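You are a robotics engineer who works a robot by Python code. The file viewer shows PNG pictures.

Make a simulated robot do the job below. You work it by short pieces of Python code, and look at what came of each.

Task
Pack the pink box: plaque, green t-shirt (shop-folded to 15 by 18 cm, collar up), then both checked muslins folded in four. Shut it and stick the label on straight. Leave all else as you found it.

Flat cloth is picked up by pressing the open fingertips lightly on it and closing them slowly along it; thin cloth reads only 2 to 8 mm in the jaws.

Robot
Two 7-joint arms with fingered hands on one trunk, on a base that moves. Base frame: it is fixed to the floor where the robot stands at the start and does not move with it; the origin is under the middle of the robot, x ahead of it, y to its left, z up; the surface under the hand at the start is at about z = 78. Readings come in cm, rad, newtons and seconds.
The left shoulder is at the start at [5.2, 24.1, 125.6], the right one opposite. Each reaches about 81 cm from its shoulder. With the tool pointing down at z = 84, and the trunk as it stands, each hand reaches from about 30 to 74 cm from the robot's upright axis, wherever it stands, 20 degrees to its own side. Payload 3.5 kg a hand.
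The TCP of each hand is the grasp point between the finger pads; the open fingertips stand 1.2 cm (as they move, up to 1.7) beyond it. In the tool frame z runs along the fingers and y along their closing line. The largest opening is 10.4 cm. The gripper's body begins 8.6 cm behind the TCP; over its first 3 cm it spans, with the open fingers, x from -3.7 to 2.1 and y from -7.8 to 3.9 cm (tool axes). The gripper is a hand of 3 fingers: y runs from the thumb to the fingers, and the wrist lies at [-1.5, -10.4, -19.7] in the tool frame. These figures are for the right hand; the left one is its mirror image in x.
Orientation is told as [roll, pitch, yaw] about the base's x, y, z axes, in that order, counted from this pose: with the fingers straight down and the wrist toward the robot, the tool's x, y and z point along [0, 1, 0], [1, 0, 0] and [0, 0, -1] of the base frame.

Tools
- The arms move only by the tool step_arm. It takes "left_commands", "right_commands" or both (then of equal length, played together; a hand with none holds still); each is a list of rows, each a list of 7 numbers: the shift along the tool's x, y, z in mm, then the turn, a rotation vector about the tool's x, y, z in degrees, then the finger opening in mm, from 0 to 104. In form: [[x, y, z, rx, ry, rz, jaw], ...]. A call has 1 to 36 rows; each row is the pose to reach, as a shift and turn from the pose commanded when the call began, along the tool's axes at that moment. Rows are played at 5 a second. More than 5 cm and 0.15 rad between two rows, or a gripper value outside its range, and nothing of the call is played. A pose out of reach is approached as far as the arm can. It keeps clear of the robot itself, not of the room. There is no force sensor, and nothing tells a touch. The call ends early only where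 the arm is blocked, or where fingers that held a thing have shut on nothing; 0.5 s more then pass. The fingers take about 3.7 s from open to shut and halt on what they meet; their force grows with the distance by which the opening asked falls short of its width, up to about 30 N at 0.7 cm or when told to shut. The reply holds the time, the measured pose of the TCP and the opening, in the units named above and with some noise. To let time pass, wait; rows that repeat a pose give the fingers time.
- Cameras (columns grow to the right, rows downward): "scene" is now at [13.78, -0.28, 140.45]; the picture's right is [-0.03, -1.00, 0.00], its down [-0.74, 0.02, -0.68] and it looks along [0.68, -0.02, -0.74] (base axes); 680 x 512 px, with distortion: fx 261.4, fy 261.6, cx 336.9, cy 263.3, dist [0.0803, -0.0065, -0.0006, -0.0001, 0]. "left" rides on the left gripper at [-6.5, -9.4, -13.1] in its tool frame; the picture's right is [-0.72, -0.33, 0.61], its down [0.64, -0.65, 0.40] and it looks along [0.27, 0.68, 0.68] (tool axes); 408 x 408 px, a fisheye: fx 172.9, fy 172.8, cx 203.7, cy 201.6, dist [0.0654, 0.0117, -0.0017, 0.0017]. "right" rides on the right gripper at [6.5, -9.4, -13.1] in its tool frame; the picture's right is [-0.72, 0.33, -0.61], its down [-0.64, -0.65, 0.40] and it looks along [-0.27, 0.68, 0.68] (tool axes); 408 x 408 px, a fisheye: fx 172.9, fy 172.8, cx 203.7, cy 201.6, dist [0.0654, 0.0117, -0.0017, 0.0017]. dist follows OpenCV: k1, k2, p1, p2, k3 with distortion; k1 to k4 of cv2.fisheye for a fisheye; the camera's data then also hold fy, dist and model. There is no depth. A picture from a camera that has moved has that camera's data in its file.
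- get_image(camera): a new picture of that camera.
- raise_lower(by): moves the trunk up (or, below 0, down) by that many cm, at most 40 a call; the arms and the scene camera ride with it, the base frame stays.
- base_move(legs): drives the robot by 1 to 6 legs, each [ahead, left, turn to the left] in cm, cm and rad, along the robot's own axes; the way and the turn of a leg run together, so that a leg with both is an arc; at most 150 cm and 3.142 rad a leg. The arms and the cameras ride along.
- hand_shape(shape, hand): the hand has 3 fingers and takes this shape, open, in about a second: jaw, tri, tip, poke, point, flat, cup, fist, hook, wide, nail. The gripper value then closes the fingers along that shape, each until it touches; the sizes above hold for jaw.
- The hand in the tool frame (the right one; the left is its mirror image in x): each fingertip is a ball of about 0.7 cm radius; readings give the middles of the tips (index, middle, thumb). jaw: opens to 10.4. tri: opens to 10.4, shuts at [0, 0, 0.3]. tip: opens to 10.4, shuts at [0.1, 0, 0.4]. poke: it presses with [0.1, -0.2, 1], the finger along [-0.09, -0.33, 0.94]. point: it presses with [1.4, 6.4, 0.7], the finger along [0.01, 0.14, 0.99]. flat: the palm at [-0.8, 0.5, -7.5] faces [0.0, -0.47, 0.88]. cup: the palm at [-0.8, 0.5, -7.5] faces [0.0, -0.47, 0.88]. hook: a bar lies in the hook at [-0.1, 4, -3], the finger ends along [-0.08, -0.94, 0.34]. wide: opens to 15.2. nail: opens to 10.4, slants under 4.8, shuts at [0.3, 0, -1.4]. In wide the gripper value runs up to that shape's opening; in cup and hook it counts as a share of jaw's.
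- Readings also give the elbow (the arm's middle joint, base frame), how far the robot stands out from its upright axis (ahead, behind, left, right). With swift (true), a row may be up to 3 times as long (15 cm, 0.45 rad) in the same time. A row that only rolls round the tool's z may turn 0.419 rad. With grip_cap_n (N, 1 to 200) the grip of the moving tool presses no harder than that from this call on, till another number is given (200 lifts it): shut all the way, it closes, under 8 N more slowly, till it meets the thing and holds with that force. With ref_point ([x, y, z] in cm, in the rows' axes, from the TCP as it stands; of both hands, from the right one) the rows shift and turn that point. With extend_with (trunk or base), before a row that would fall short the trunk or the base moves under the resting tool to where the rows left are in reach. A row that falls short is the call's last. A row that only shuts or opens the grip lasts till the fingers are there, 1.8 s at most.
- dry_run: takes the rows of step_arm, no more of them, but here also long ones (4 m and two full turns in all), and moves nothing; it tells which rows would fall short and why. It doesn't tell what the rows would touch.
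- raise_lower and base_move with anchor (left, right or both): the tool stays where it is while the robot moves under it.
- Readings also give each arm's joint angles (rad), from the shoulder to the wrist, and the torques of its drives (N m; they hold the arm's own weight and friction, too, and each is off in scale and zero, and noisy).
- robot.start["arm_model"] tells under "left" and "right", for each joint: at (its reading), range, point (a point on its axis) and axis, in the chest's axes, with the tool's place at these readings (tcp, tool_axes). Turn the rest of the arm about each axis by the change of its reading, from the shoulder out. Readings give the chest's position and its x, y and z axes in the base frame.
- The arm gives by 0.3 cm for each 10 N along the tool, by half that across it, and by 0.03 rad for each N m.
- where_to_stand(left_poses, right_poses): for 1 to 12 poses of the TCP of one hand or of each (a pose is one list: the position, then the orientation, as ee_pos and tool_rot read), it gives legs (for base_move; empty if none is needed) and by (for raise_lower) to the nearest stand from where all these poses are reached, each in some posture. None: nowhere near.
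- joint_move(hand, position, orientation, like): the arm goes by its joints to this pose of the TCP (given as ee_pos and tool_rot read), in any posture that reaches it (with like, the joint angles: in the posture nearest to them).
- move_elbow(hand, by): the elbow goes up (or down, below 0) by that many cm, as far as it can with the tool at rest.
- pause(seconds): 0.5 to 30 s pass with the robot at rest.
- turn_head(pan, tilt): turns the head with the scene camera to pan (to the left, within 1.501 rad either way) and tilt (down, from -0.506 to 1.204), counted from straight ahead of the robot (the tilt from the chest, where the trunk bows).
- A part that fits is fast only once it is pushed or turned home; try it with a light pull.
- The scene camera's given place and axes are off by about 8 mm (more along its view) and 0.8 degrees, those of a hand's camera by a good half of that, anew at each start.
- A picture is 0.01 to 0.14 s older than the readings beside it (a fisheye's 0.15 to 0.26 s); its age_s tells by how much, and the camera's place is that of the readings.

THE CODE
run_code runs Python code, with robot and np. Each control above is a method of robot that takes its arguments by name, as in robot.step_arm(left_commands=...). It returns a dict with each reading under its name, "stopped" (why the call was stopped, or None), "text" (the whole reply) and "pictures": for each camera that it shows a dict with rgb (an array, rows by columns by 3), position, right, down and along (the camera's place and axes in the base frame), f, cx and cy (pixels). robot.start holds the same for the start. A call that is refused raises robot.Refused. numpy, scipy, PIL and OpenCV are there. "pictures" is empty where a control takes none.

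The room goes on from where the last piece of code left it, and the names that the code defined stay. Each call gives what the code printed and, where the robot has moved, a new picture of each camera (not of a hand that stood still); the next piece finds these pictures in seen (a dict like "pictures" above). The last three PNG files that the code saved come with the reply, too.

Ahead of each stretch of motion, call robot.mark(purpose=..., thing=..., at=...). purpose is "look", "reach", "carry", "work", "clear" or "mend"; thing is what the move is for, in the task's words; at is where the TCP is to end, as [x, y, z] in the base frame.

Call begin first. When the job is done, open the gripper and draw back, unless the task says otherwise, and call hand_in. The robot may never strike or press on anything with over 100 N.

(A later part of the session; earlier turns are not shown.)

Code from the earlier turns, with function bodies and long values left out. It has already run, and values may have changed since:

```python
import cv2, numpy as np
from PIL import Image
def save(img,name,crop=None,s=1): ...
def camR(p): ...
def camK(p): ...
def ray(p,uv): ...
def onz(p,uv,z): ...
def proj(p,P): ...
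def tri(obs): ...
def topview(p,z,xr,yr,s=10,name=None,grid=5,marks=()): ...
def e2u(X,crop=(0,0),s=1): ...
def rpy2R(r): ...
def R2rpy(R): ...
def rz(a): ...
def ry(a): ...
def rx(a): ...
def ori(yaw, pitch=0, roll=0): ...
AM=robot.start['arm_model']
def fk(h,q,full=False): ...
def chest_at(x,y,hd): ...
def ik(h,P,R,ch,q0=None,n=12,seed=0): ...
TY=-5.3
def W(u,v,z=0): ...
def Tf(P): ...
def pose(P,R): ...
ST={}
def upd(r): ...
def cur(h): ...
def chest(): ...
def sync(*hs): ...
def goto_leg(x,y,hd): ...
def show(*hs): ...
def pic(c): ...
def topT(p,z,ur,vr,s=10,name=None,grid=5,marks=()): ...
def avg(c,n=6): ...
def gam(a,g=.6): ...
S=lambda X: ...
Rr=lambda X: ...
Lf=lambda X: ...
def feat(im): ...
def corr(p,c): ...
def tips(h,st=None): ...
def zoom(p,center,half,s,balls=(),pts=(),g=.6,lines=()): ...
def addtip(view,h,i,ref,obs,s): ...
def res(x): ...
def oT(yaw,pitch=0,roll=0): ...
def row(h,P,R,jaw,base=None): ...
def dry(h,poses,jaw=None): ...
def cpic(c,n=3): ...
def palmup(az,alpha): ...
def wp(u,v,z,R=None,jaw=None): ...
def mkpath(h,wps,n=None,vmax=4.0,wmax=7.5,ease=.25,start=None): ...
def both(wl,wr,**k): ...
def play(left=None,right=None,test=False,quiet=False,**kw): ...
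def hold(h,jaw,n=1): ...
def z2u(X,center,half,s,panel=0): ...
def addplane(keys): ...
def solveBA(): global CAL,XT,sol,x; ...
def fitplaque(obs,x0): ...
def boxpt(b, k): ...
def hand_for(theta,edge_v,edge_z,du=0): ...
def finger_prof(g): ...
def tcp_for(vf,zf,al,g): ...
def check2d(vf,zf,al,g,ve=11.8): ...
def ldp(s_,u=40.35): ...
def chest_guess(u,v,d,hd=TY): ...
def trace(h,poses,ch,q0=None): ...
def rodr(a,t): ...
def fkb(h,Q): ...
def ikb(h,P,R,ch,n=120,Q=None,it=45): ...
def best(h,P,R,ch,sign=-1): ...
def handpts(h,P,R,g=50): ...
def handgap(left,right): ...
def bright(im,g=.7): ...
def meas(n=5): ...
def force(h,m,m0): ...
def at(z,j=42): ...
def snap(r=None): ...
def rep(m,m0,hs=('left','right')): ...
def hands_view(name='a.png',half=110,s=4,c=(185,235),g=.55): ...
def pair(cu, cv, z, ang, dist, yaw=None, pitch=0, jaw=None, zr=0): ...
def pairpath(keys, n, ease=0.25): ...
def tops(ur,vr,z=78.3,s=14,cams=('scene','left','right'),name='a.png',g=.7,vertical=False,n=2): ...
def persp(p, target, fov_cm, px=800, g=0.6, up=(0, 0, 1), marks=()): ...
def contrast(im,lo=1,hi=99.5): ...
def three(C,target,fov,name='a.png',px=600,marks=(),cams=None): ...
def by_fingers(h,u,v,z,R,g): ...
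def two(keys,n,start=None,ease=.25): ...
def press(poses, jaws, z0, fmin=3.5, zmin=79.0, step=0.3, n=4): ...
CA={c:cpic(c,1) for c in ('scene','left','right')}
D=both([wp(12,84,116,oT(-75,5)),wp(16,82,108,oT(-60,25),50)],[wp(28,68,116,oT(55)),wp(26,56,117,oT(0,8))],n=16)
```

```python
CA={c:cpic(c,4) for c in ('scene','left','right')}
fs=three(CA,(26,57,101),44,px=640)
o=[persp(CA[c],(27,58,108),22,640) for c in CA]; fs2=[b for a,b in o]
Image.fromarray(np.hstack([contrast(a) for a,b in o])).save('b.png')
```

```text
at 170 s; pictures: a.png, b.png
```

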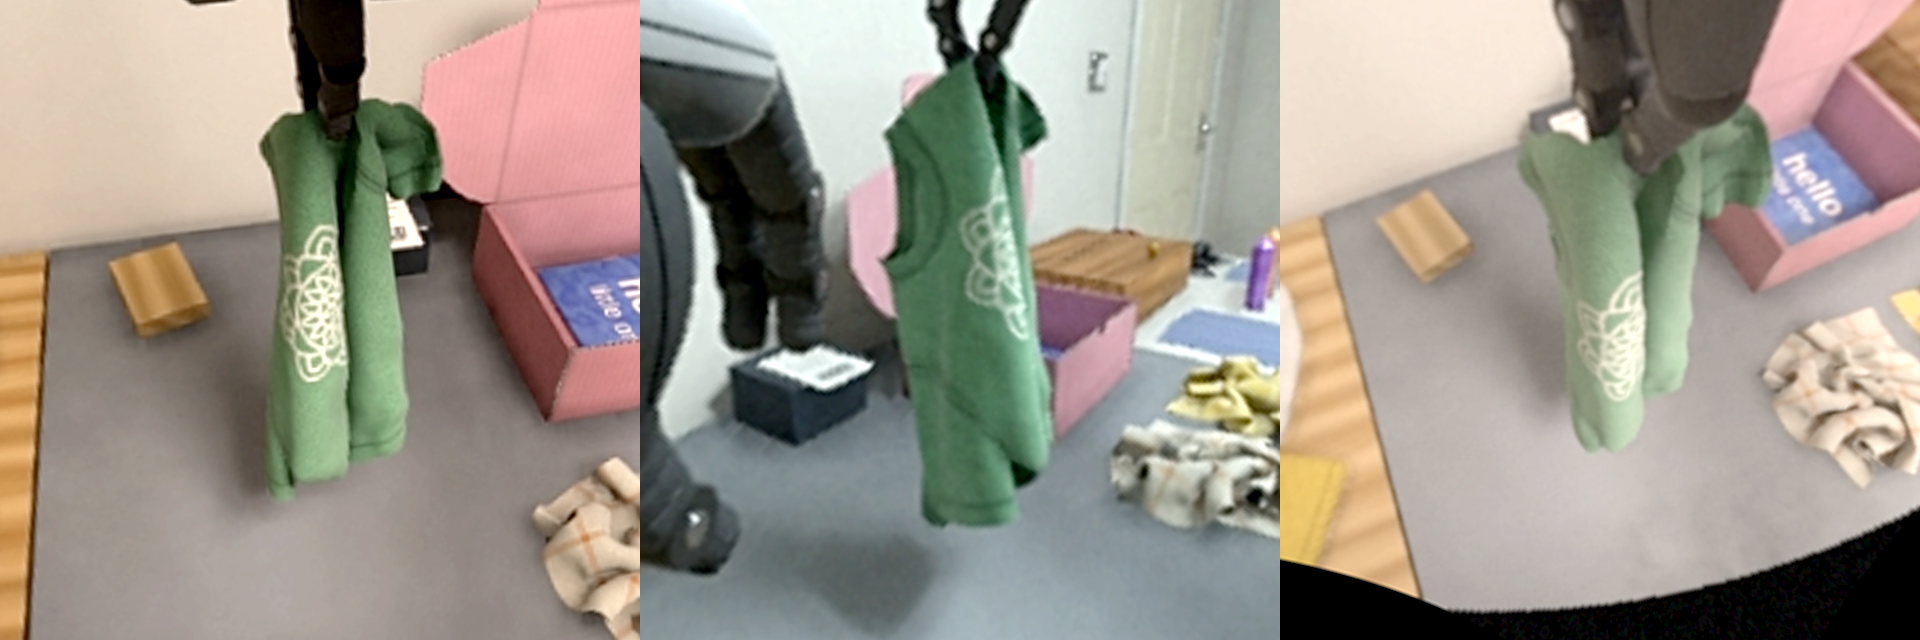

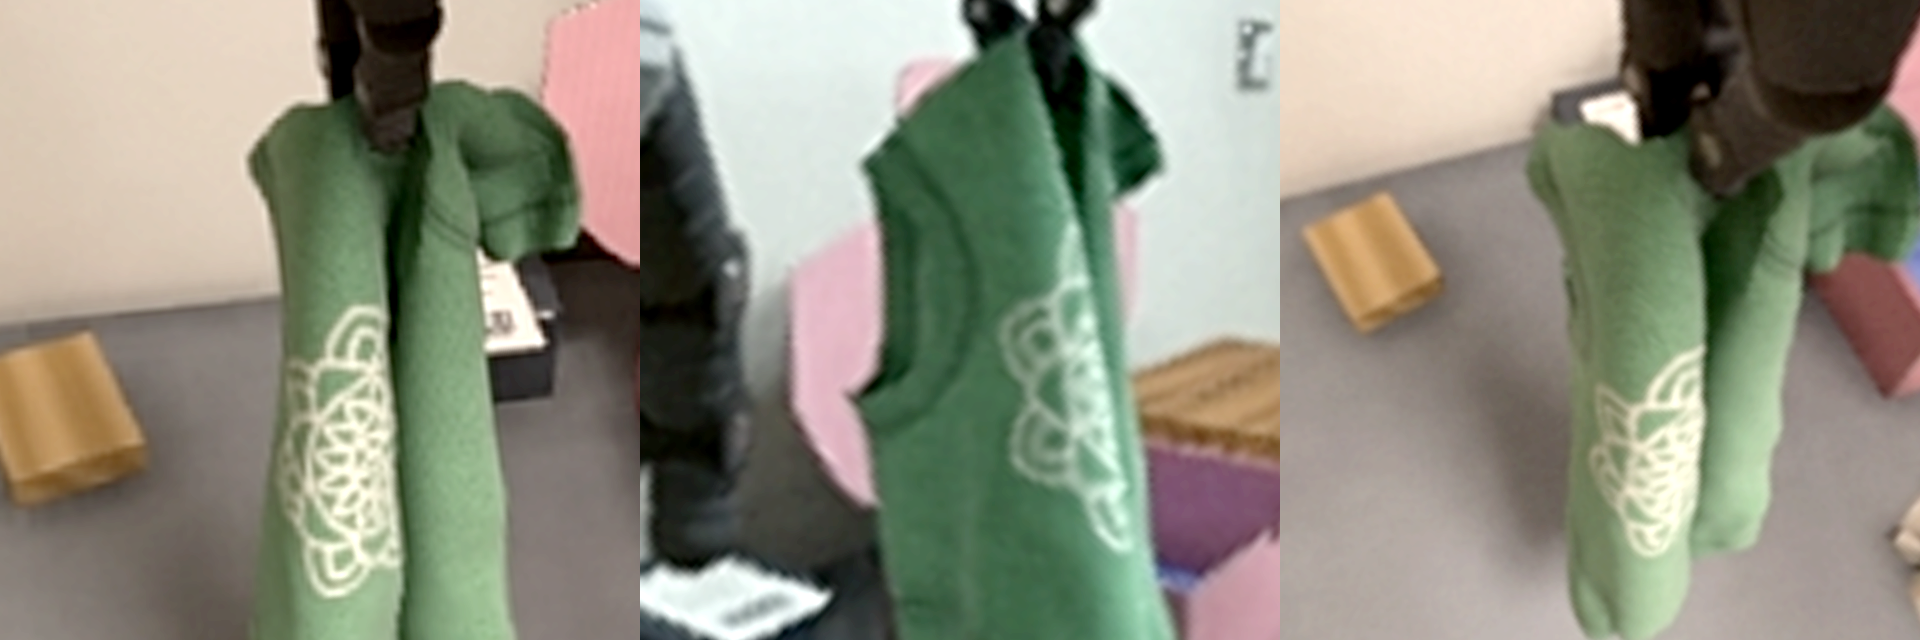

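```python
for nm,a,b in (('neck1',(250,160),(862,162)),):
    X,r_=tri([fs2[0](a),fs2[1](b),fs2[2]((1530,170))]); print(nm,Tf(X),r_)
D=both([wp(20,70,101,oT(-10,0,-62),50)],[wp(24,52,119,oT(72,0))],n=14)
print(handgap(**D))
if play(**D,test=True): r=play(**D)
CA={c:cpic(c,3) for c in ('scene','left','right')}
fs=three(CA,(24,56,101),36,px=640)
```

```text
neck1 [ 29.66  59.62 113.21] [0.29623012951222466, 0.23970376310745212, 0.37017065217136935]
[19.8 20.4 21.5 21.6 21.1 20.8 20.6 20.6 20.6 20.6 20.8 21.  21.1 21.1]
14 rows: every row is in reach
t 173.8 stopped None base [16.78, 49.97, -0.094] chest [19.64, 49.79, 126.1]
left T [ 19.98  69.95 100.92] err [-0.02 -0.05 -0.08] rpyT [-62.1   0.1 -10. ] gap 4.98 q [1.415, 0.929, -1.855, 1.923, -0.428, -0.044, 2.957] elb [ -1. 111. 120.]
right T [ 24.03  52.06 119.06] err [0.03 0.06 0.06] rpyT [-0.3  0.3 72. ] gap 0.0 q [1.944, 0.707, -1.567, 1.559, 2.033, -1.168, -0.417] elb [  2.  23. 133.]
at 174 s; pictures: scene, right, left, a.png
```

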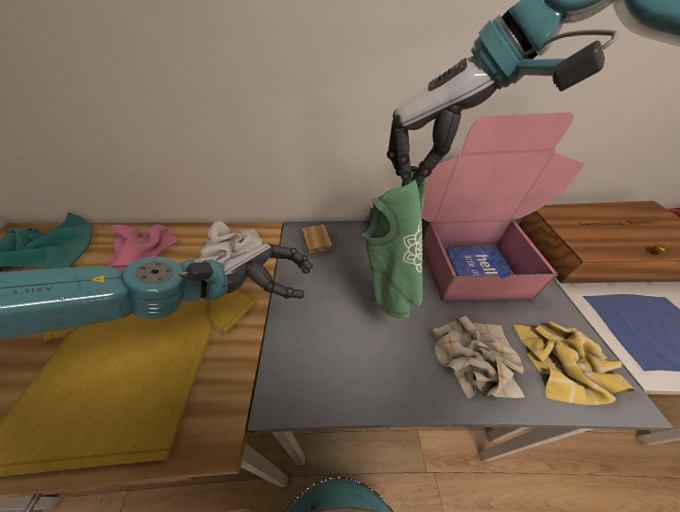

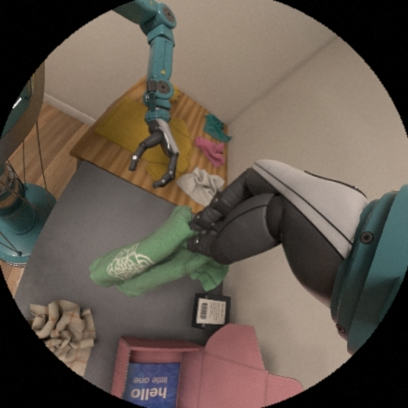

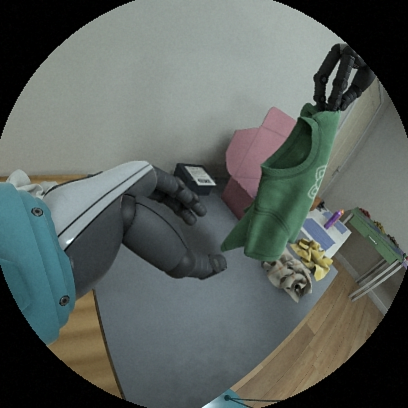

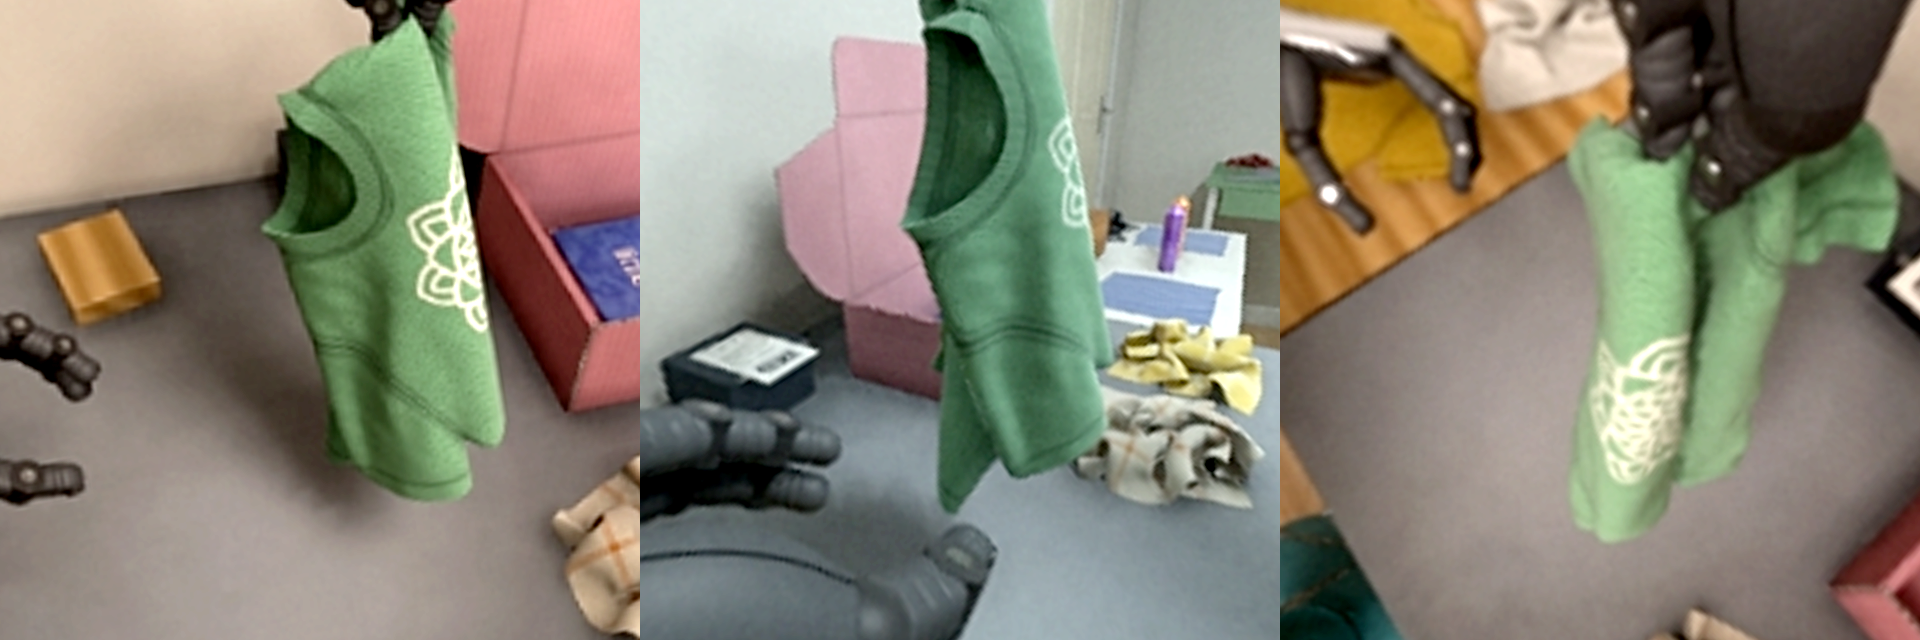

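```python
import inspect
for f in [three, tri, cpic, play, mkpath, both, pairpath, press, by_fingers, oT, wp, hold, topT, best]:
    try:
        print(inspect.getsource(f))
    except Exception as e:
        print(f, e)
show()
```

```text
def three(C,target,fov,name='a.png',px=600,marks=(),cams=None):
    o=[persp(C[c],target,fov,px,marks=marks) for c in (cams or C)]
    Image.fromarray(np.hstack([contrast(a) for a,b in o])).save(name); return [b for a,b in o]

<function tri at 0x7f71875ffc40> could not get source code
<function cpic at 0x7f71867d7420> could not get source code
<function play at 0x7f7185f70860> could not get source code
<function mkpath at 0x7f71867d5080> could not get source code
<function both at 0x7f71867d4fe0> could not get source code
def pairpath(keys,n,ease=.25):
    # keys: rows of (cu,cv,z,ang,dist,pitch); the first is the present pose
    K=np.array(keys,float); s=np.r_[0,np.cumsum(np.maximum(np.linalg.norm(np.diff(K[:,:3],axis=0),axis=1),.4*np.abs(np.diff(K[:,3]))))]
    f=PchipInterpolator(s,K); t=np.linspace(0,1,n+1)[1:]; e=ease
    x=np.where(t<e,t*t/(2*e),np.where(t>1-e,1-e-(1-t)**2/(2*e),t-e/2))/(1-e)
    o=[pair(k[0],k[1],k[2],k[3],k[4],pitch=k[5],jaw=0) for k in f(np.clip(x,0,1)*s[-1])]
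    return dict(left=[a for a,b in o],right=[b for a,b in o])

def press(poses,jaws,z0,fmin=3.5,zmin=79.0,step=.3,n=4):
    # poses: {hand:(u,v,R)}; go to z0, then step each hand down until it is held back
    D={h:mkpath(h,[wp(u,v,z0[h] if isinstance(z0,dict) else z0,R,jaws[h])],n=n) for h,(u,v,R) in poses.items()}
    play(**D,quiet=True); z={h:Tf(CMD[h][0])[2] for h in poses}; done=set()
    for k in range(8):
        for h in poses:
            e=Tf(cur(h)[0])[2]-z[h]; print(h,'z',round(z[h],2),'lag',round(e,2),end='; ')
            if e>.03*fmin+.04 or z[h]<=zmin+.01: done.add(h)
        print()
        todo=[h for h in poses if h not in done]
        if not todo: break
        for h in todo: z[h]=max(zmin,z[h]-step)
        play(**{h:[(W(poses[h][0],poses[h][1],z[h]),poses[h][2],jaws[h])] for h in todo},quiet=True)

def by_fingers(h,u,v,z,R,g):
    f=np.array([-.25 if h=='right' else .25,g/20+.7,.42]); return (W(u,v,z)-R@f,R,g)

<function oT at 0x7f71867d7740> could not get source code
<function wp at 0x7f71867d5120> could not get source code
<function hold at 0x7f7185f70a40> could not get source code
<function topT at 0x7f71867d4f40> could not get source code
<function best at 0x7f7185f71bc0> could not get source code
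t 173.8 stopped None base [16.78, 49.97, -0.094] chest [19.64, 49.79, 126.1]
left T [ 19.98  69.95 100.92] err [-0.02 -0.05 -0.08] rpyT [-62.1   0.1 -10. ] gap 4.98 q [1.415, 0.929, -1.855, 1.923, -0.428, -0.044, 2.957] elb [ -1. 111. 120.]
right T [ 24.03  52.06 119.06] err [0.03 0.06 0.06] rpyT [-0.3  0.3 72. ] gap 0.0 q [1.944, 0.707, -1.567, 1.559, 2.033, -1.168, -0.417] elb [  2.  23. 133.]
at 174 s; pictures: none, as the robot has not moved
```

```python
CA={c:cpic(c,4) for c in ['scene','left','right']}
fs=three(CA,(24,56,101),36,px=640)
print(tri([fs[0](318,342),fs[1](955,345)]))
print(tri([fs[0](262,231),fs[1](902,226)]))
print(tri([fs[0](350,465),fs[1](1015,478)]))
Image.fromarray(CA['scene']['rgb'].astype(np.uint8)).resize((1360,1024),Image.LANCZOS).save('b.png')
```

```text
Traceback (most recent call last):
  File "code86", line 3, in <module>
    print(tri([fs[0](318,342),fs[1](955,345)]))
               ~~~~~^^^^^^^^^
TypeError: persp.<locals>.<lambda>() takes 1 positional argument but 2 were given
at 174 s; pictures: a.png
```

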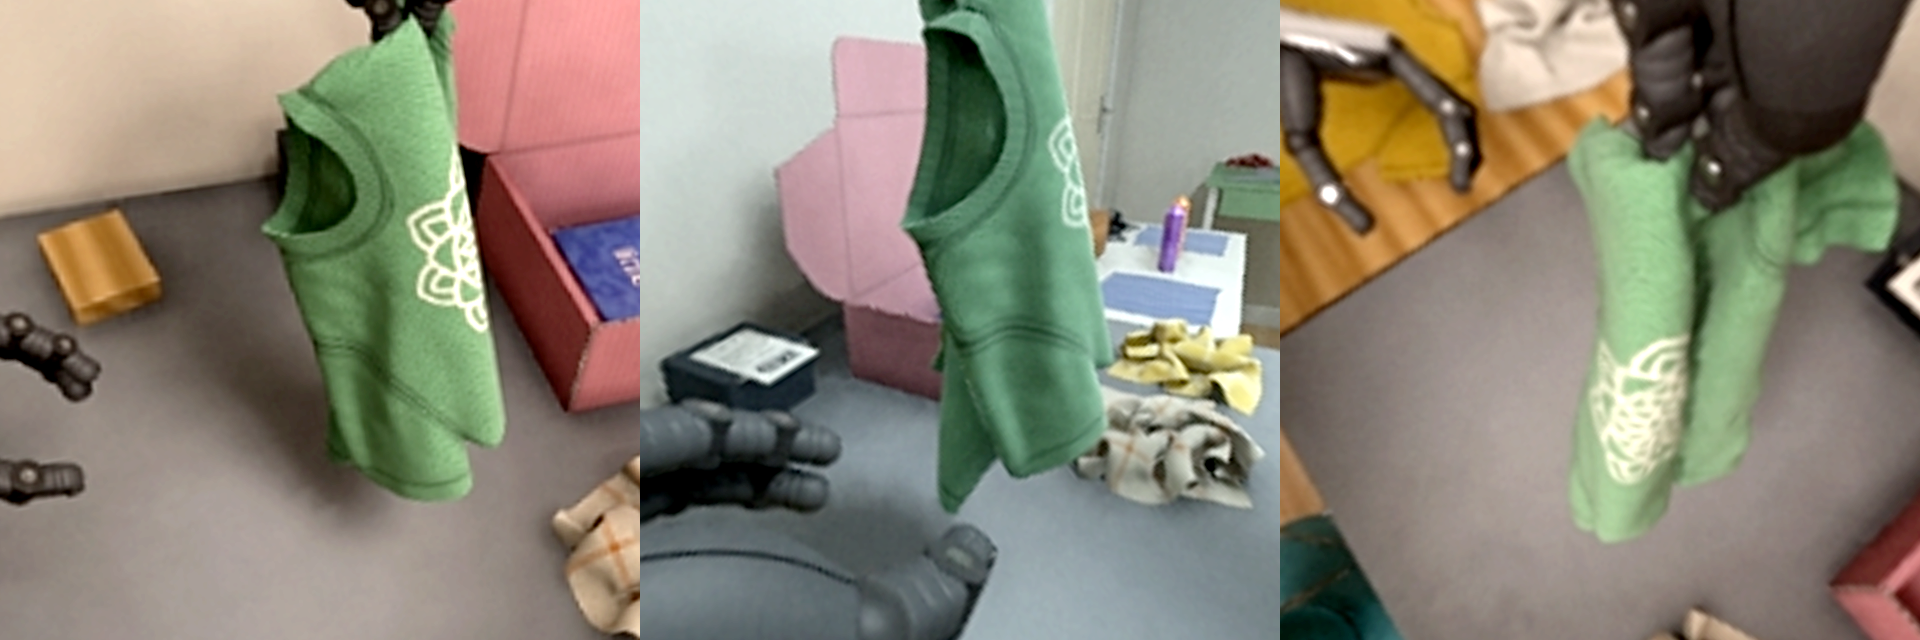

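```python
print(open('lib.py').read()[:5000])
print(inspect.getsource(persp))
for nm,a,b in [('seam',(318,342),(955,345)),('neck',(262,231),(902,226)),('sleevetip',(350,465),(1015,478)),('neck2',(279,96),(925,28)),('slv2',(500,445),(1105,425))]:
    print(nm,tri([fs[0](a),fs[1](b)]))
Image.fromarray(CA['scene']['rgb'].astype(np.uint8)).resize((1360,1024),Image.LANCZOS).save('b.png')
```

```text
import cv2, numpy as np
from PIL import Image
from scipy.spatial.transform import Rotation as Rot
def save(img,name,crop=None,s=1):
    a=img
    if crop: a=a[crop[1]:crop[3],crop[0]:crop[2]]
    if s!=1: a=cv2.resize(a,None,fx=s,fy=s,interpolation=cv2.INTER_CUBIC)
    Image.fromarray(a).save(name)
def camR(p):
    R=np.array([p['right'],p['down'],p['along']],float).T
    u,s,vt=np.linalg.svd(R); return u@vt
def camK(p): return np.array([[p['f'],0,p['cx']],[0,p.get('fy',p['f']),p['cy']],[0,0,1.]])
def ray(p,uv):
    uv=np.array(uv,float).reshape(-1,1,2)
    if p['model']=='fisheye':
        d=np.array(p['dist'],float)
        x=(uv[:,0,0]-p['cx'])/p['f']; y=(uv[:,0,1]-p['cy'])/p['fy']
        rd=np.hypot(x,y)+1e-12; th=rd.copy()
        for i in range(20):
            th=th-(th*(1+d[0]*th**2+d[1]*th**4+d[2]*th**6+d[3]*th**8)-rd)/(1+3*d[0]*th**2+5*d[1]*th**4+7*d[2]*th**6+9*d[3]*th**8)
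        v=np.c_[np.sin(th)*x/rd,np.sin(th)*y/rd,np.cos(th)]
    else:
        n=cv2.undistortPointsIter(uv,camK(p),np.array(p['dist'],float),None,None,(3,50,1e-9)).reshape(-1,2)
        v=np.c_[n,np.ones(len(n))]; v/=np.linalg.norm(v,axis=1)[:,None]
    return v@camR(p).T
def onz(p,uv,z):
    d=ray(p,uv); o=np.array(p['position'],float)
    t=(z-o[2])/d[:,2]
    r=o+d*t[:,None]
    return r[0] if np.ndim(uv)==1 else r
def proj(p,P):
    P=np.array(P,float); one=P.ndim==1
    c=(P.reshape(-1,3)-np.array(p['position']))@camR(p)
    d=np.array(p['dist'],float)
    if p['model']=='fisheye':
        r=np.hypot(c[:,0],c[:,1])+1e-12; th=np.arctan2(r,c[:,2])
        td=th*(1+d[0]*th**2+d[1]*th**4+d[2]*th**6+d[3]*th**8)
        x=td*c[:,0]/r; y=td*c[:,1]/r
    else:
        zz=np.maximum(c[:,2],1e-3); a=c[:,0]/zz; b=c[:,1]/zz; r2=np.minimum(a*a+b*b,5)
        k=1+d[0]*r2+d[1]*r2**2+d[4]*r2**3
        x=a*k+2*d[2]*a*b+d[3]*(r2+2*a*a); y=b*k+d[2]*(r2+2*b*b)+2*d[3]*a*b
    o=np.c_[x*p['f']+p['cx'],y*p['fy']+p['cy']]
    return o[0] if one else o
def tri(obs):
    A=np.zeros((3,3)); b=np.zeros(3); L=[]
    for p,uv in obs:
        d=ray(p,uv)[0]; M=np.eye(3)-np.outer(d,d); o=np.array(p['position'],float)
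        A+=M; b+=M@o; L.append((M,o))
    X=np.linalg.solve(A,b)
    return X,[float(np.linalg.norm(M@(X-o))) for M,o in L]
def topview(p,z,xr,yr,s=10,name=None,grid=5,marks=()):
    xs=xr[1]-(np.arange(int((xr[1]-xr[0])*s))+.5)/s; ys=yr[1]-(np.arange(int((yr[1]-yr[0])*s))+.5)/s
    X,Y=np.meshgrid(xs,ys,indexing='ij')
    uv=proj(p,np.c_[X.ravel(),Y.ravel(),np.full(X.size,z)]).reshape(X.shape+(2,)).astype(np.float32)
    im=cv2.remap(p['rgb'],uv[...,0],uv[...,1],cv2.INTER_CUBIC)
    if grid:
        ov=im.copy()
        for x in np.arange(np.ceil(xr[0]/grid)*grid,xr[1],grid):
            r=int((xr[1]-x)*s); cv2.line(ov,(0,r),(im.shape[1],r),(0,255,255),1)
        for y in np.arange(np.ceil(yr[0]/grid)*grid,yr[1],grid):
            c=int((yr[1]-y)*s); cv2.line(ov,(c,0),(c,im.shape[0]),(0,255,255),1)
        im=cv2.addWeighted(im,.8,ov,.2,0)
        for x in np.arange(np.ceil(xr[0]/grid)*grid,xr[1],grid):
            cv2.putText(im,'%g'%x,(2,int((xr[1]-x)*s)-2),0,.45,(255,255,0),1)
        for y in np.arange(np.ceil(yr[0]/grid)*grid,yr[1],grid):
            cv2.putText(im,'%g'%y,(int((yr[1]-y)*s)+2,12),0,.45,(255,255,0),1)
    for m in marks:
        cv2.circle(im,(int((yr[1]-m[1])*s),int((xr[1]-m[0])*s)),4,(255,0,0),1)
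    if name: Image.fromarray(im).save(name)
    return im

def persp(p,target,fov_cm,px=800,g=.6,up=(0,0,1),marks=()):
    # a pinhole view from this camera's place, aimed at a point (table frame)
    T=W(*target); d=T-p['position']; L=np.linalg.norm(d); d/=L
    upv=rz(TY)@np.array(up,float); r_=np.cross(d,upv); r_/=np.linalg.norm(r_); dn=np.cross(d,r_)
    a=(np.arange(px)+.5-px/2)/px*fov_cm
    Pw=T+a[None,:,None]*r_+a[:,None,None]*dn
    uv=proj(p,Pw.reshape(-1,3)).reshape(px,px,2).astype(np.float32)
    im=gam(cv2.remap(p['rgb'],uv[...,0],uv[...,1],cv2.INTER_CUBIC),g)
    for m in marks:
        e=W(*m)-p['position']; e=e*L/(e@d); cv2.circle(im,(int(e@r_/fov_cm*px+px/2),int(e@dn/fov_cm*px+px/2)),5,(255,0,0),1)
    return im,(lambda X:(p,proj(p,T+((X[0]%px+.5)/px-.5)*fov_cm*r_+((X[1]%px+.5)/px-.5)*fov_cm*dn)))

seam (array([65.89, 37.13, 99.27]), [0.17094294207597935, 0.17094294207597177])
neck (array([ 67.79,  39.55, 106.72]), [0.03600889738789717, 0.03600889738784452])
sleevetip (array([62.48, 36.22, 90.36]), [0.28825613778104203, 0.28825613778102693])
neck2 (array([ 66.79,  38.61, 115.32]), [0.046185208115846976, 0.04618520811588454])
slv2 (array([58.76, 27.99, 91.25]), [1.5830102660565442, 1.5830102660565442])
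at 174 s; pictures: b.png
```

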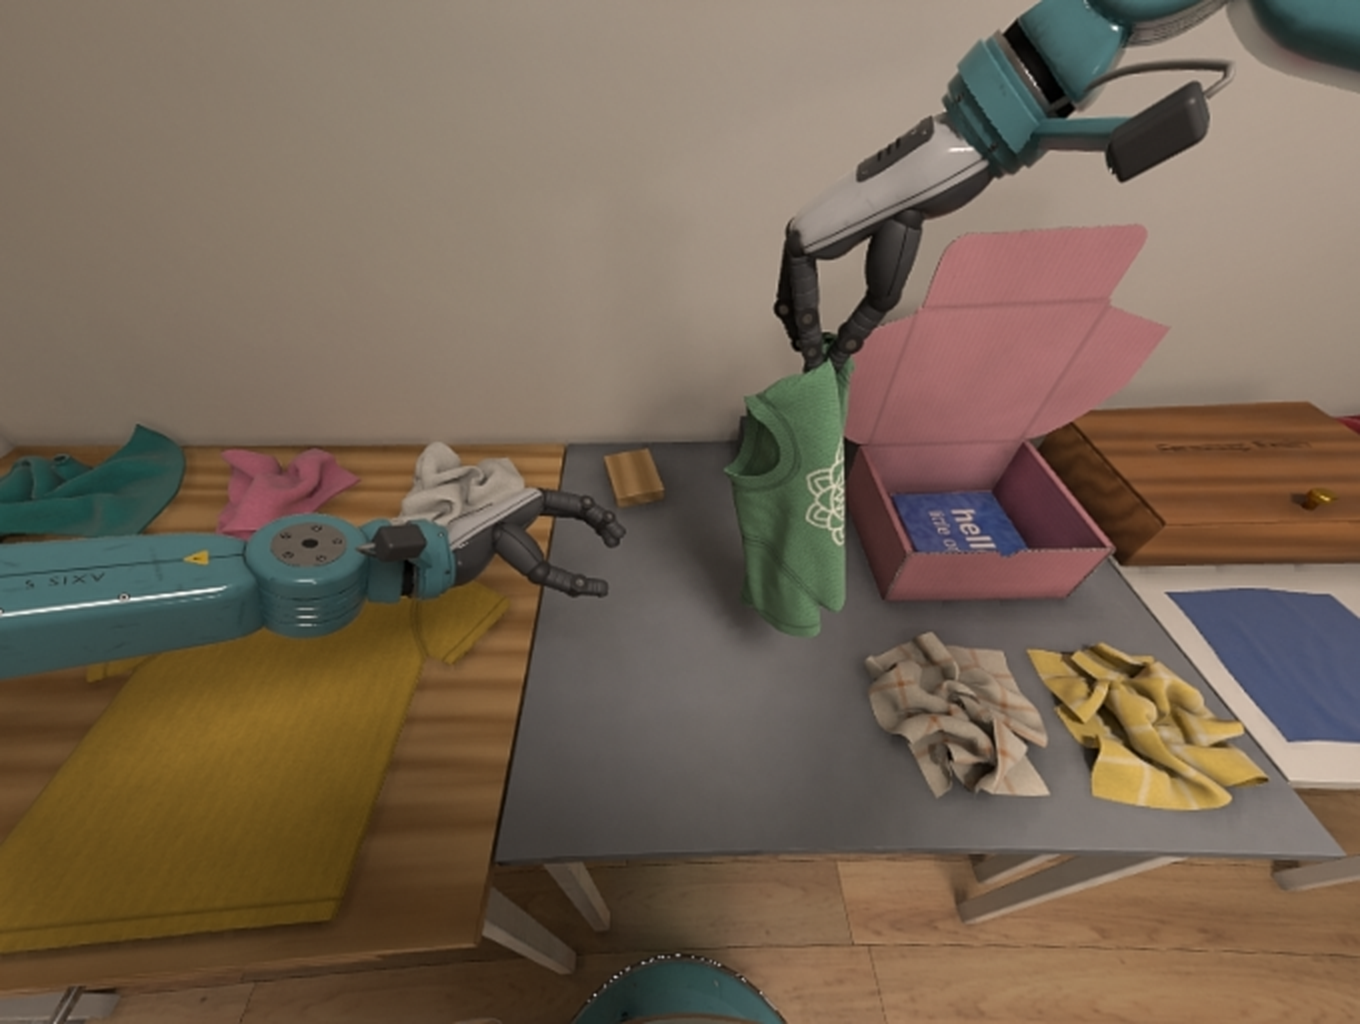

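```python
fs=three(CA,(23,55,100),18,px=640)
for c in CA: print(c,Tf(CA[c]['position']).round(1))
```

```text
scene [-11.5  65.2 139.8]
left [ 12.   80.  113.1]
right [ 15.3  45.3 132.1]
at 174 s; pictures: a.png
```

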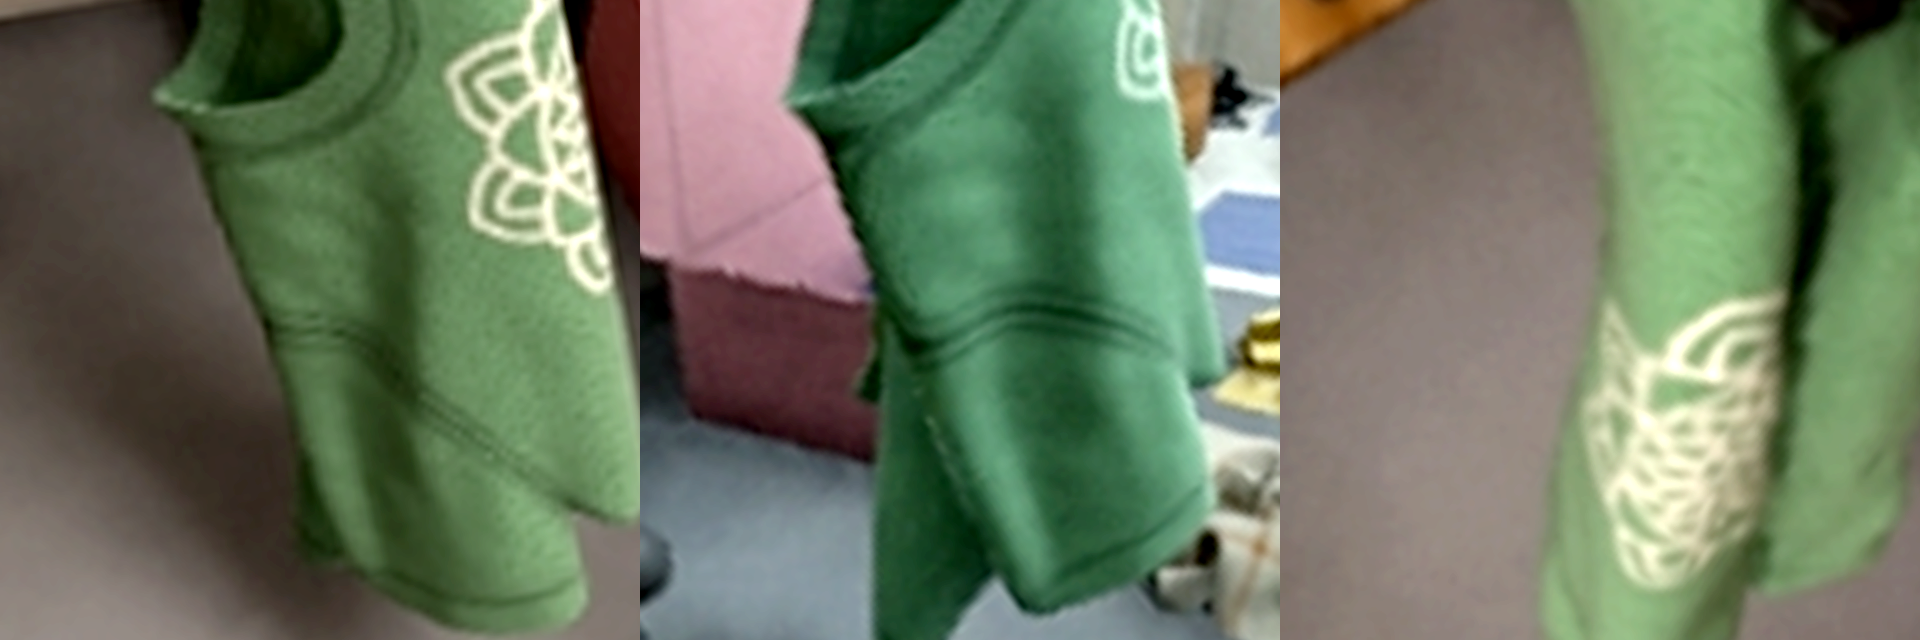

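```python
S=np.array([(268,330),(300,326),(335,330),(370,350),(400,378),(435,410),(470,440),(510,475),(545,503)],float)
L=np.array([(905,355),(925,358),(960,343),(990,322),(1020,312),(1080,311),(1110,321),(1140,336),(1180,357)],float)
Ld=np.array([L[i]+(L[i+1]-L[i])*t for i in range(len(L)-1) for t in np.linspace(0,1,10)])
for s in S:
    o=[(tri([fs[0](s),fs[1](l)]),l) for l in Ld]
    o.sort(key=lambda a:a[0][1][0]); print(s,o[0][1].round(),Tf(o[0][0][0]).round(1),round(o[0][0][1][0],2))
for nm,a,b in [('neck',(155,97),(787,100)),('slvA',(352,575),(1030,612)),('slvB',(585,605),(1212,510))]:
    X,e=tri([fs[0](a),fs[1](b)]); print(nm,Tf(X).round(1),np.round(e,2))
print(np.array(AM['left']['range']))
```

```text
[268. 330.] [918. 357.] [23.6 56.3 99.3] 0.01
[300. 326.] [923. 358.] [24.  55.3 98.7] 0.0
[335. 330.] [948. 348.] [23.6 54.3 98.7] 0.0
[370. 350.] [1027.  312.] [ 21.4  54.  100.1] 0.02
[400. 378.] [1073.  311.] [ 20.1  53.6 100.2] 0.01
[435. 410.] [1113.  323.] [19.2 52.9 99.7] 0.02
[470. 440.] [1144.  338.] [18.4 52.1 99. ] 0.03
[510. 475.] [1176.  355.] [17.6 51.2 98.2] 0.01
[545. 503.] [1180.  357.] [17.4 50.2 97.4] 0.36
neck [ 25.8  58.6 106.8] [0. 0.]
slvA [20.8 54.6 90.1] [0.13 0.13]
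slvB [16.6 48.6 91.5] [0.35 0.35]
[[-1.15  2.97]
 [-0.4   2.57]
 [-2.57  2.57]
 [ 0.03  2.51]
 [-2.86  2.86]
 [-2.01  2.01]
 [-3.    3.  ]]
at 174 s; pictures: none, as the robot has not moved
```

```python
for yaw,roll,pit in [(-10,-62,0),(-20,-62,0),(-20,-72,0),(-20,-72,-15),(-20,-72,15),(-28,-65,0)]:
    R=oT(yaw,pit,roll); P=W(23,54.3,99.3); z=R[:,2]
    print(yaw,roll,pit,(z@rz(TY)).round(2),(R[:,1]@rz(TY)).round(2),end=' ')
    play(left=mkpath('left',[(P-6*z,R,50),(P,R,50)]),test=True)
for d in (0,8,16): print(d,Tf(chest_guess(-30,62,d,0)[0]).round(1),chest_guess(-30,62,d,0)[1].round(2).tolist())
```

```text
-10 -62 0 [-0.15 -0.87 -0.47] [ 0.98 -0.17  0.  ] 6 rows: every row is in reach
-20 -62 0 [-0.3  -0.83 -0.47] [ 0.94 -0.34  0.  ] 7 rows: every row is in reach
-20 -72 0 [-0.33 -0.89 -0.31] [ 0.94 -0.34  0.  ] 6 rows: every row is in reach
-20 -72 -15 [-0.4  -0.87 -0.3 ] [ 0.91 -0.33 -0.26] 7 rows: every row is in reach
-20 -72 15 [-0.25 -0.92 -0.3 ] [ 0.91 -0.33  0.26] 6 rows: every row is in reach
-28 -65 0 [-0.43 -0.8  -0.42] [ 0.88 -0.47  0.  ] 7 rows: every row is in reach
0 [-26.8  62.3 125.8] [[1.0, 0.0, 0.09], [0.0, 1.0, 0.0], [-0.09, 0.0, 1.0]]
8 [-24.2  62.5 117.8] [[0.99, 0.0, 0.16], [0.0, 1.0, 0.0], [-0.16, 0.0, 0.99]]
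16 [-21.6  62.8 109.8] [[0.97, 0.0, 0.23], [0.0, 1.0, 0.0], [-0.23, 0.0, 0.97]]
at 174 s; pictures: scene
```

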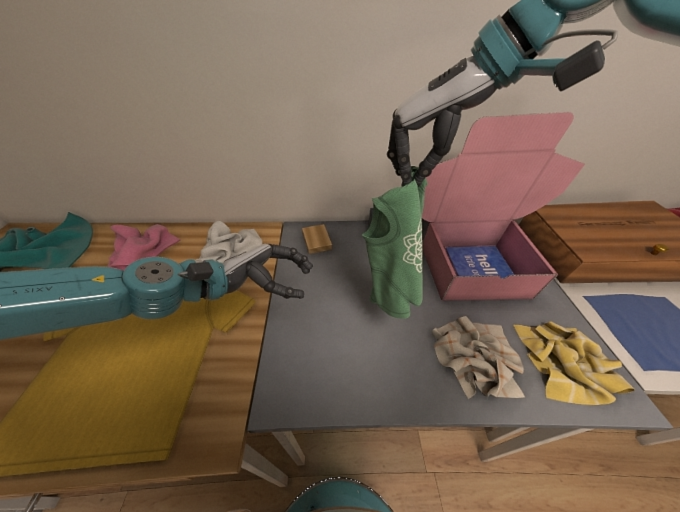

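```python
R=oT(-24,0,-72); P=W(23.0,54.3,99.5); z=R[:,2]
robot.mark(purpose='mend',thing='green t-shirt',at=[float(x) for x in P])
pl=mkpath('left',[(P-7*z,R,50),(P,R,50)],vmax=3)
if play(left=pl,test=True): play(left=pl)
CA={c:cpic(c,3) for c in ['scene','left','right']}
fs=three(CA,(23,55,100),20,px=640)
```

```text
9 rows: every row is in reach
t 176.2 stopped None base [16.79, 49.97, -0.094] chest [19.62, 49.8, 126.16]
left T [22.92 54.3  99.48] err [-0.08 -0.   -0.02] rpyT [-72.1  -0.2 -24.1] gap 4.98 q [1.243, 0.386, -1.672, 1.335, -0.08, 0.291, 2.613] elb [  5.  97. 114.]
at 178 s; pictures: scene, left, a.png
```

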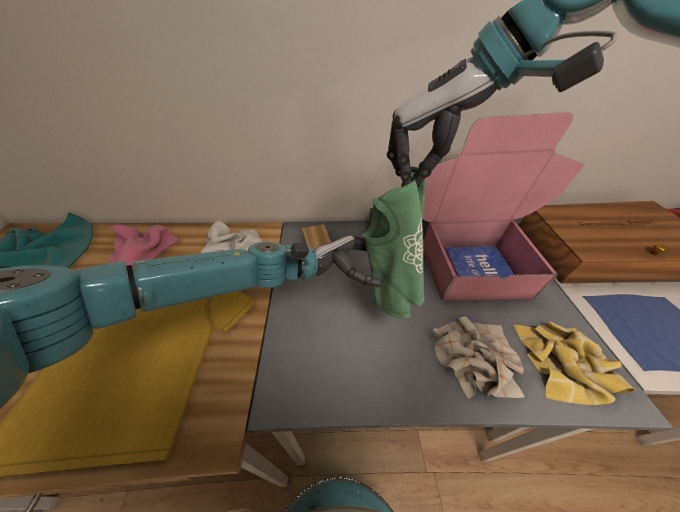

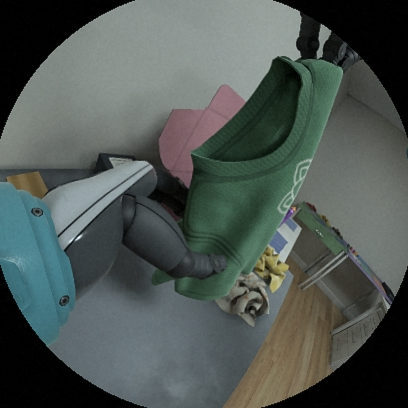

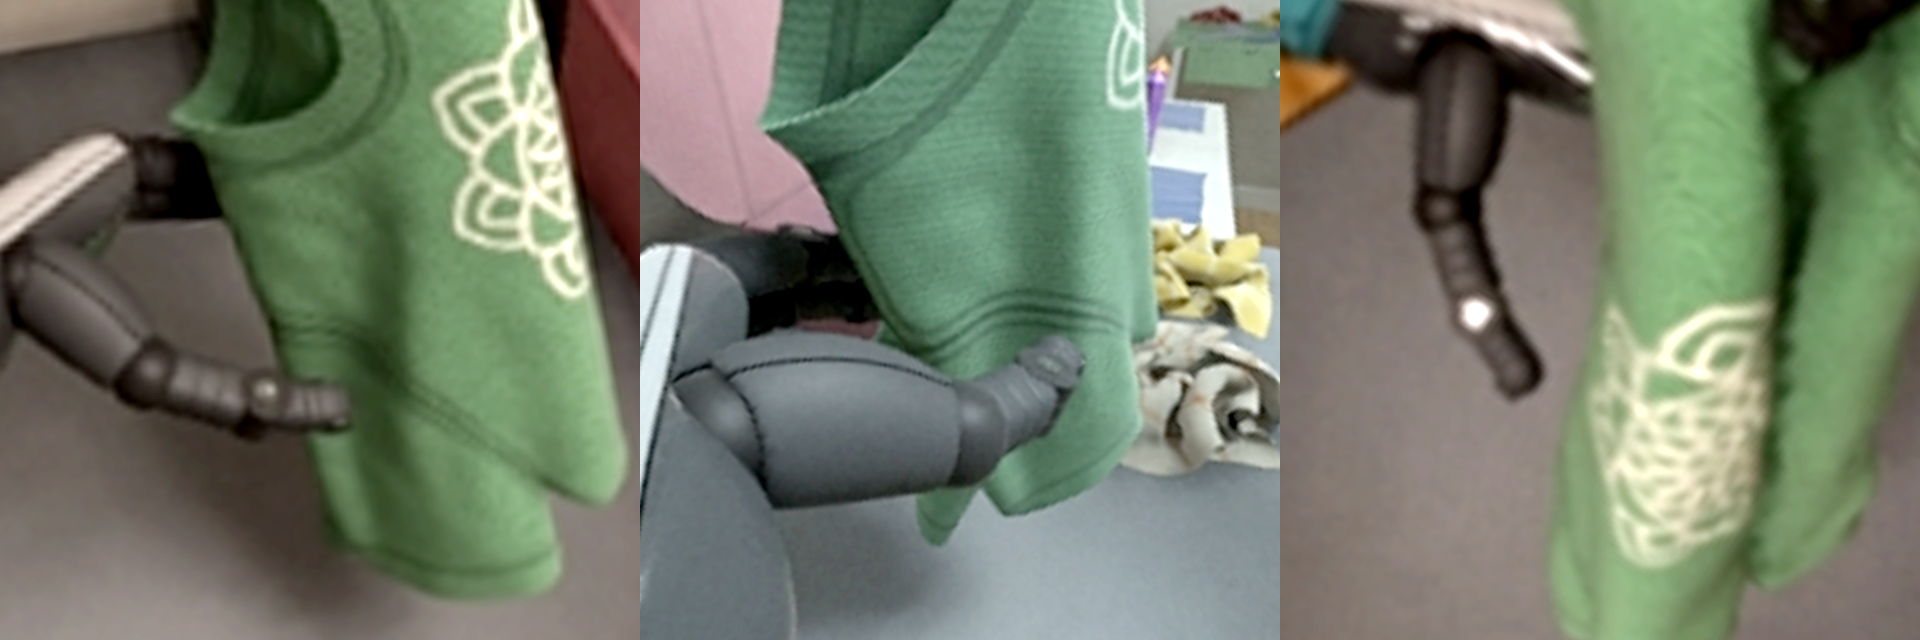

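```python
play(left=hold('left',0))
CA={c:cpic(c,3) for c in ['scene','left','right']}
fs=three(CA,(23,55,100),20,px=640)
cv_=62
poses={'lay0 L':('left',(30,cv_+11,112),oT(0,20,0)),'lay0 R':('right',(30,cv_-11,112),oT(0,20,0)),
 'lay1 L':('left',(-1,cv_+11,80.5),oT(-15,0,0)),'lay1 R':('right',(-1,cv_-11,80.5),oT(15,0,0)),
 'slvL':('left',(5,cv_+19,79.1),oT(-90,0,0)),'hemL R':('right',(30,cv_+11,79.1),oT(90,0,0)),
 'slvL end':('left',(5,cv_-4,81),oT(-90,0,0)),
 'slvR':('right',(5,cv_-19,79.1),oT(90,0,0)),'hemR L':('left',(30,cv_-11,79.1),oT(-90,0,0)),
 'half0':('left',(30,cv_+6,79.3),oT(-35,0,0)),'half1':('left',(0,cv_+6,81),oT(-35,0,0))}
print(list(poses))
for u in (-24,-28,-32,-36):
  for d in (0,8,14):
    ch=chest_guess(u,62,d)
    print(u,d,[round(best(h,W(*p),R,ch)[0],2) for h,p,R in poses.values()])
```

```text
t 180.6 stopped None base [16.79, 49.97, -0.094] chest [19.63, 49.8, 126.16]
left T [22.95 54.31 99.51] err [-0.05  0.01  0.01] rpyT [-72.1  -0.1 -24.1] gap 0.0 q [1.244, 0.386, -1.674, 1.335, -0.079, 0.29, 2.615] elb [  5.  97. 114.]
['lay0 L', 'lay0 R', 'lay1 L', 'lay1 R', 'slvL', 'hemL R', 'slvL end', 'slvR', 'hemR L', 'half0', 'half1']
-24 0 [0.43, 0.43, -0.31, -0.31, 0.56, -1.37, 0.67, 0.56, -1.37, 0.79, -0.11]
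-24 8 [0.38, 0.38, -1.63, -1.63, 0.25, 0.26, 0.39, 0.25, 0.26, 0.89, -1.39]
-24 14 [0.41, 0.41, -2.34, -2.34, 0.05, 0.41, 0.22, 0.05, 0.41, 0.69, -2.22]
-28 0 [0.6, 0.6, -0.04, -0.04, 0.69, -1.67, 0.79, 0.69, -1.67, 0.68, 0.15]
-28 8 [0.54, 0.54, -1.4, -1.4, 0.38, -1.21, 0.51, 0.38, -1.2, 0.85, -1.08]
-28 14 [0.55, 0.55, -2.29, -2.29, 0.18, 0.26, 0.34, 0.18, 0.26, 0.87, -1.86]
-32 0 [0.78, 0.78, 0.22, 0.22, 0.84, -1.95, 0.75, 0.84, -1.95, 0.51, 0.38]
-32 8 [0.71, 0.71, -1.06, -1.06, 0.52, -1.51, 0.65, 0.52, -1.51, 0.76, 0.09]
-32 14 [0.67, 0.67, -1.89, -1.89, 0.33, -1.22, 0.48, 0.33, -1.21, 0.86, -1.43]
-36 0 [0.88, 0.88, 0.4, 0.4, 1.01, -2.24, 0.69, 1.01, -2.24, -1.21, 0.49]
-36 8 [0.8, 0.8, 0.1, 0.1, 0.67, -1.81, 0.79, 0.67, -1.81, 0.63, 0.2]
-36 14 [0.72, 0.72, -1.43, -1.43, 0.48, -1.54, 0.62, 0.48, -1.54, 0.76, 0.02]
at 181 s; pictures: scene, left, a.png
```

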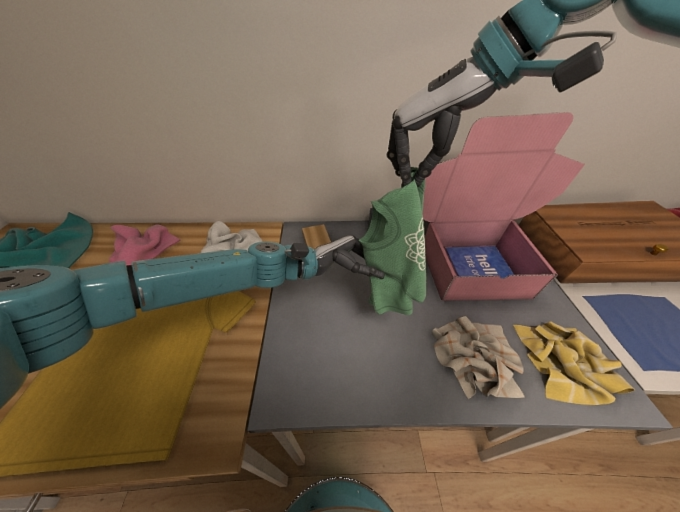

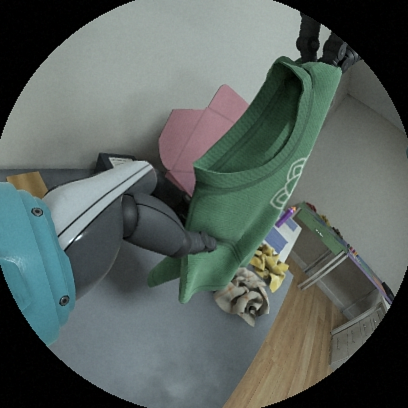

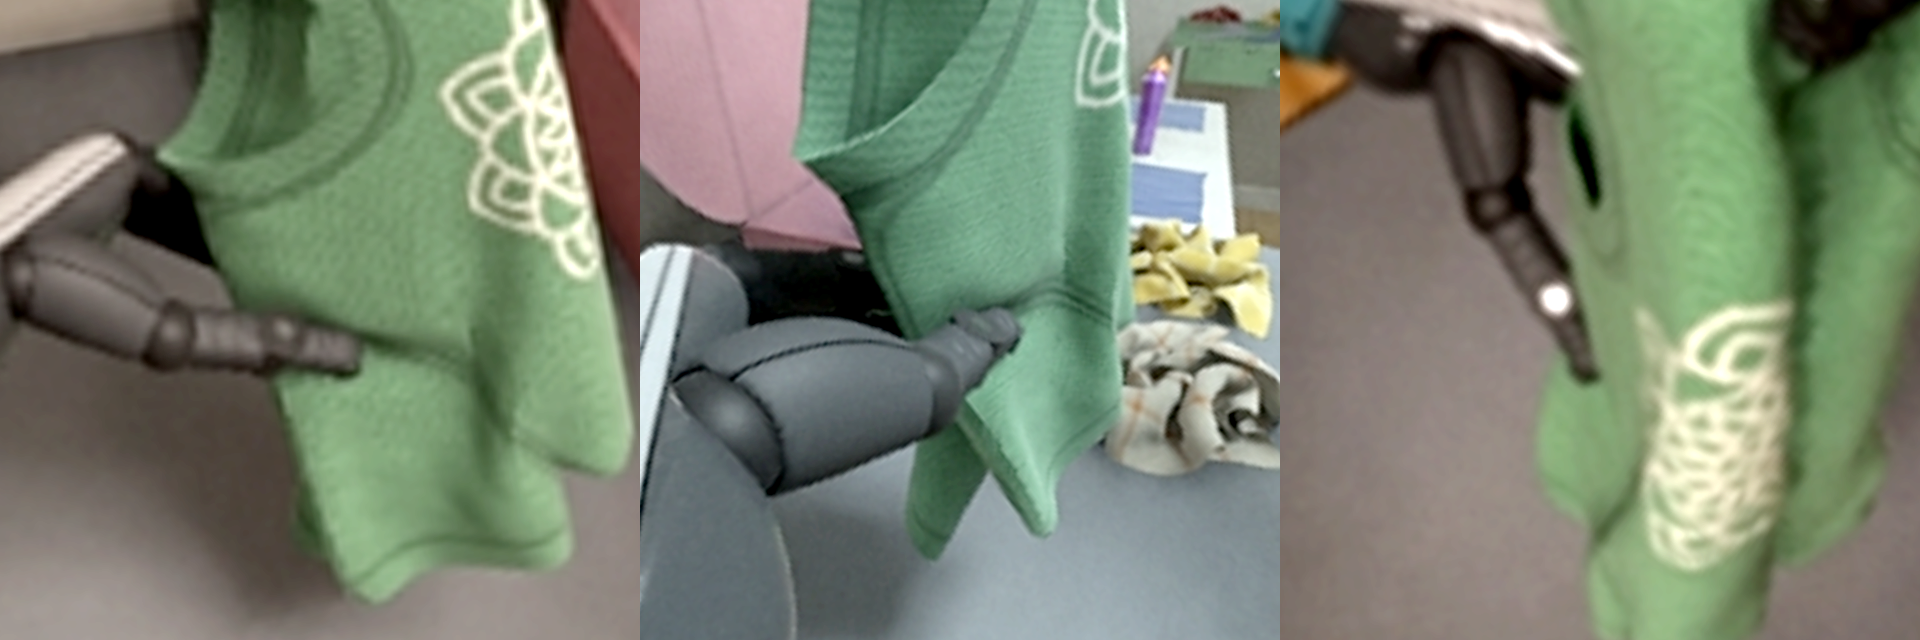

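```python
robot.mark(purpose='mend',thing='green t-shirt',at=[float(x) for x in W(35,72.2,117)])
wl=[wp(26,62,102,oT(-18,4,-56),0),wp(31,69.5,108.5,oT(-9,10,-36),0),wp(35,72.2,117,oT(0,18,-12),0)]
wr=[wp(27,51.8,118.6,oT(50,5,0),0),wp(31,51.8,118,oT(25,11,3),0),wp(35,51.8,117,oT(0,18,6),0)]
D=both(wl,wr,vmax=3,wmax=6)
print([round(float(np.linalg.norm(a[0]-b[0])),1) for a,b in zip(D['left'],D['right'])]); print(handgap(D['left'],D['right']))
if play(**D,test=True): play(**D)
CA={c:cpic(c,3) for c in ['scene','left','right']}
fs=three(CA,(35,62,102),50,px=640)
```

```text
[19.6, 19.6, 19.5, 19.5, 19.5, 19.6, 19.8, 20.0, 20.2, 20.1, 20.1, 20.2, 20.3, 20.4, 20.4, 20.4, 20.4]
[14.5 14.8 14.6 14.6 14.6 14.8 15.2 15.7 16.2 16.4 16.4 14.1 11.7  9.7  8.2  7.4  7.1]
17 rows: every row is in reach
t 185.1 stopped None base [16.79, 49.97, -0.094] chest [19.65, 49.8, 126.08]
left T [ 34.96  72.17 116.95] err [-0.04 -0.03 -0.05] rpyT [-12.2 -17.8   0.1] gap 0.0 q [2.457, 0.26, -2.501, 1.731, 1.018, -0.517, 1.981] elb [  1.  94. 145.]
right T [ 35.01  51.97 117.  ] err [0.01 0.17 0.  ] rpyT [  5.6 -18.1   0.4] gap 0.0 q [2.002, 0.614, -1.819, 1.752, 0.92, -1.04, 1.405] elb [  4.  25. 134.]
at 186 s; pictures: scene, right, left, a.png
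```

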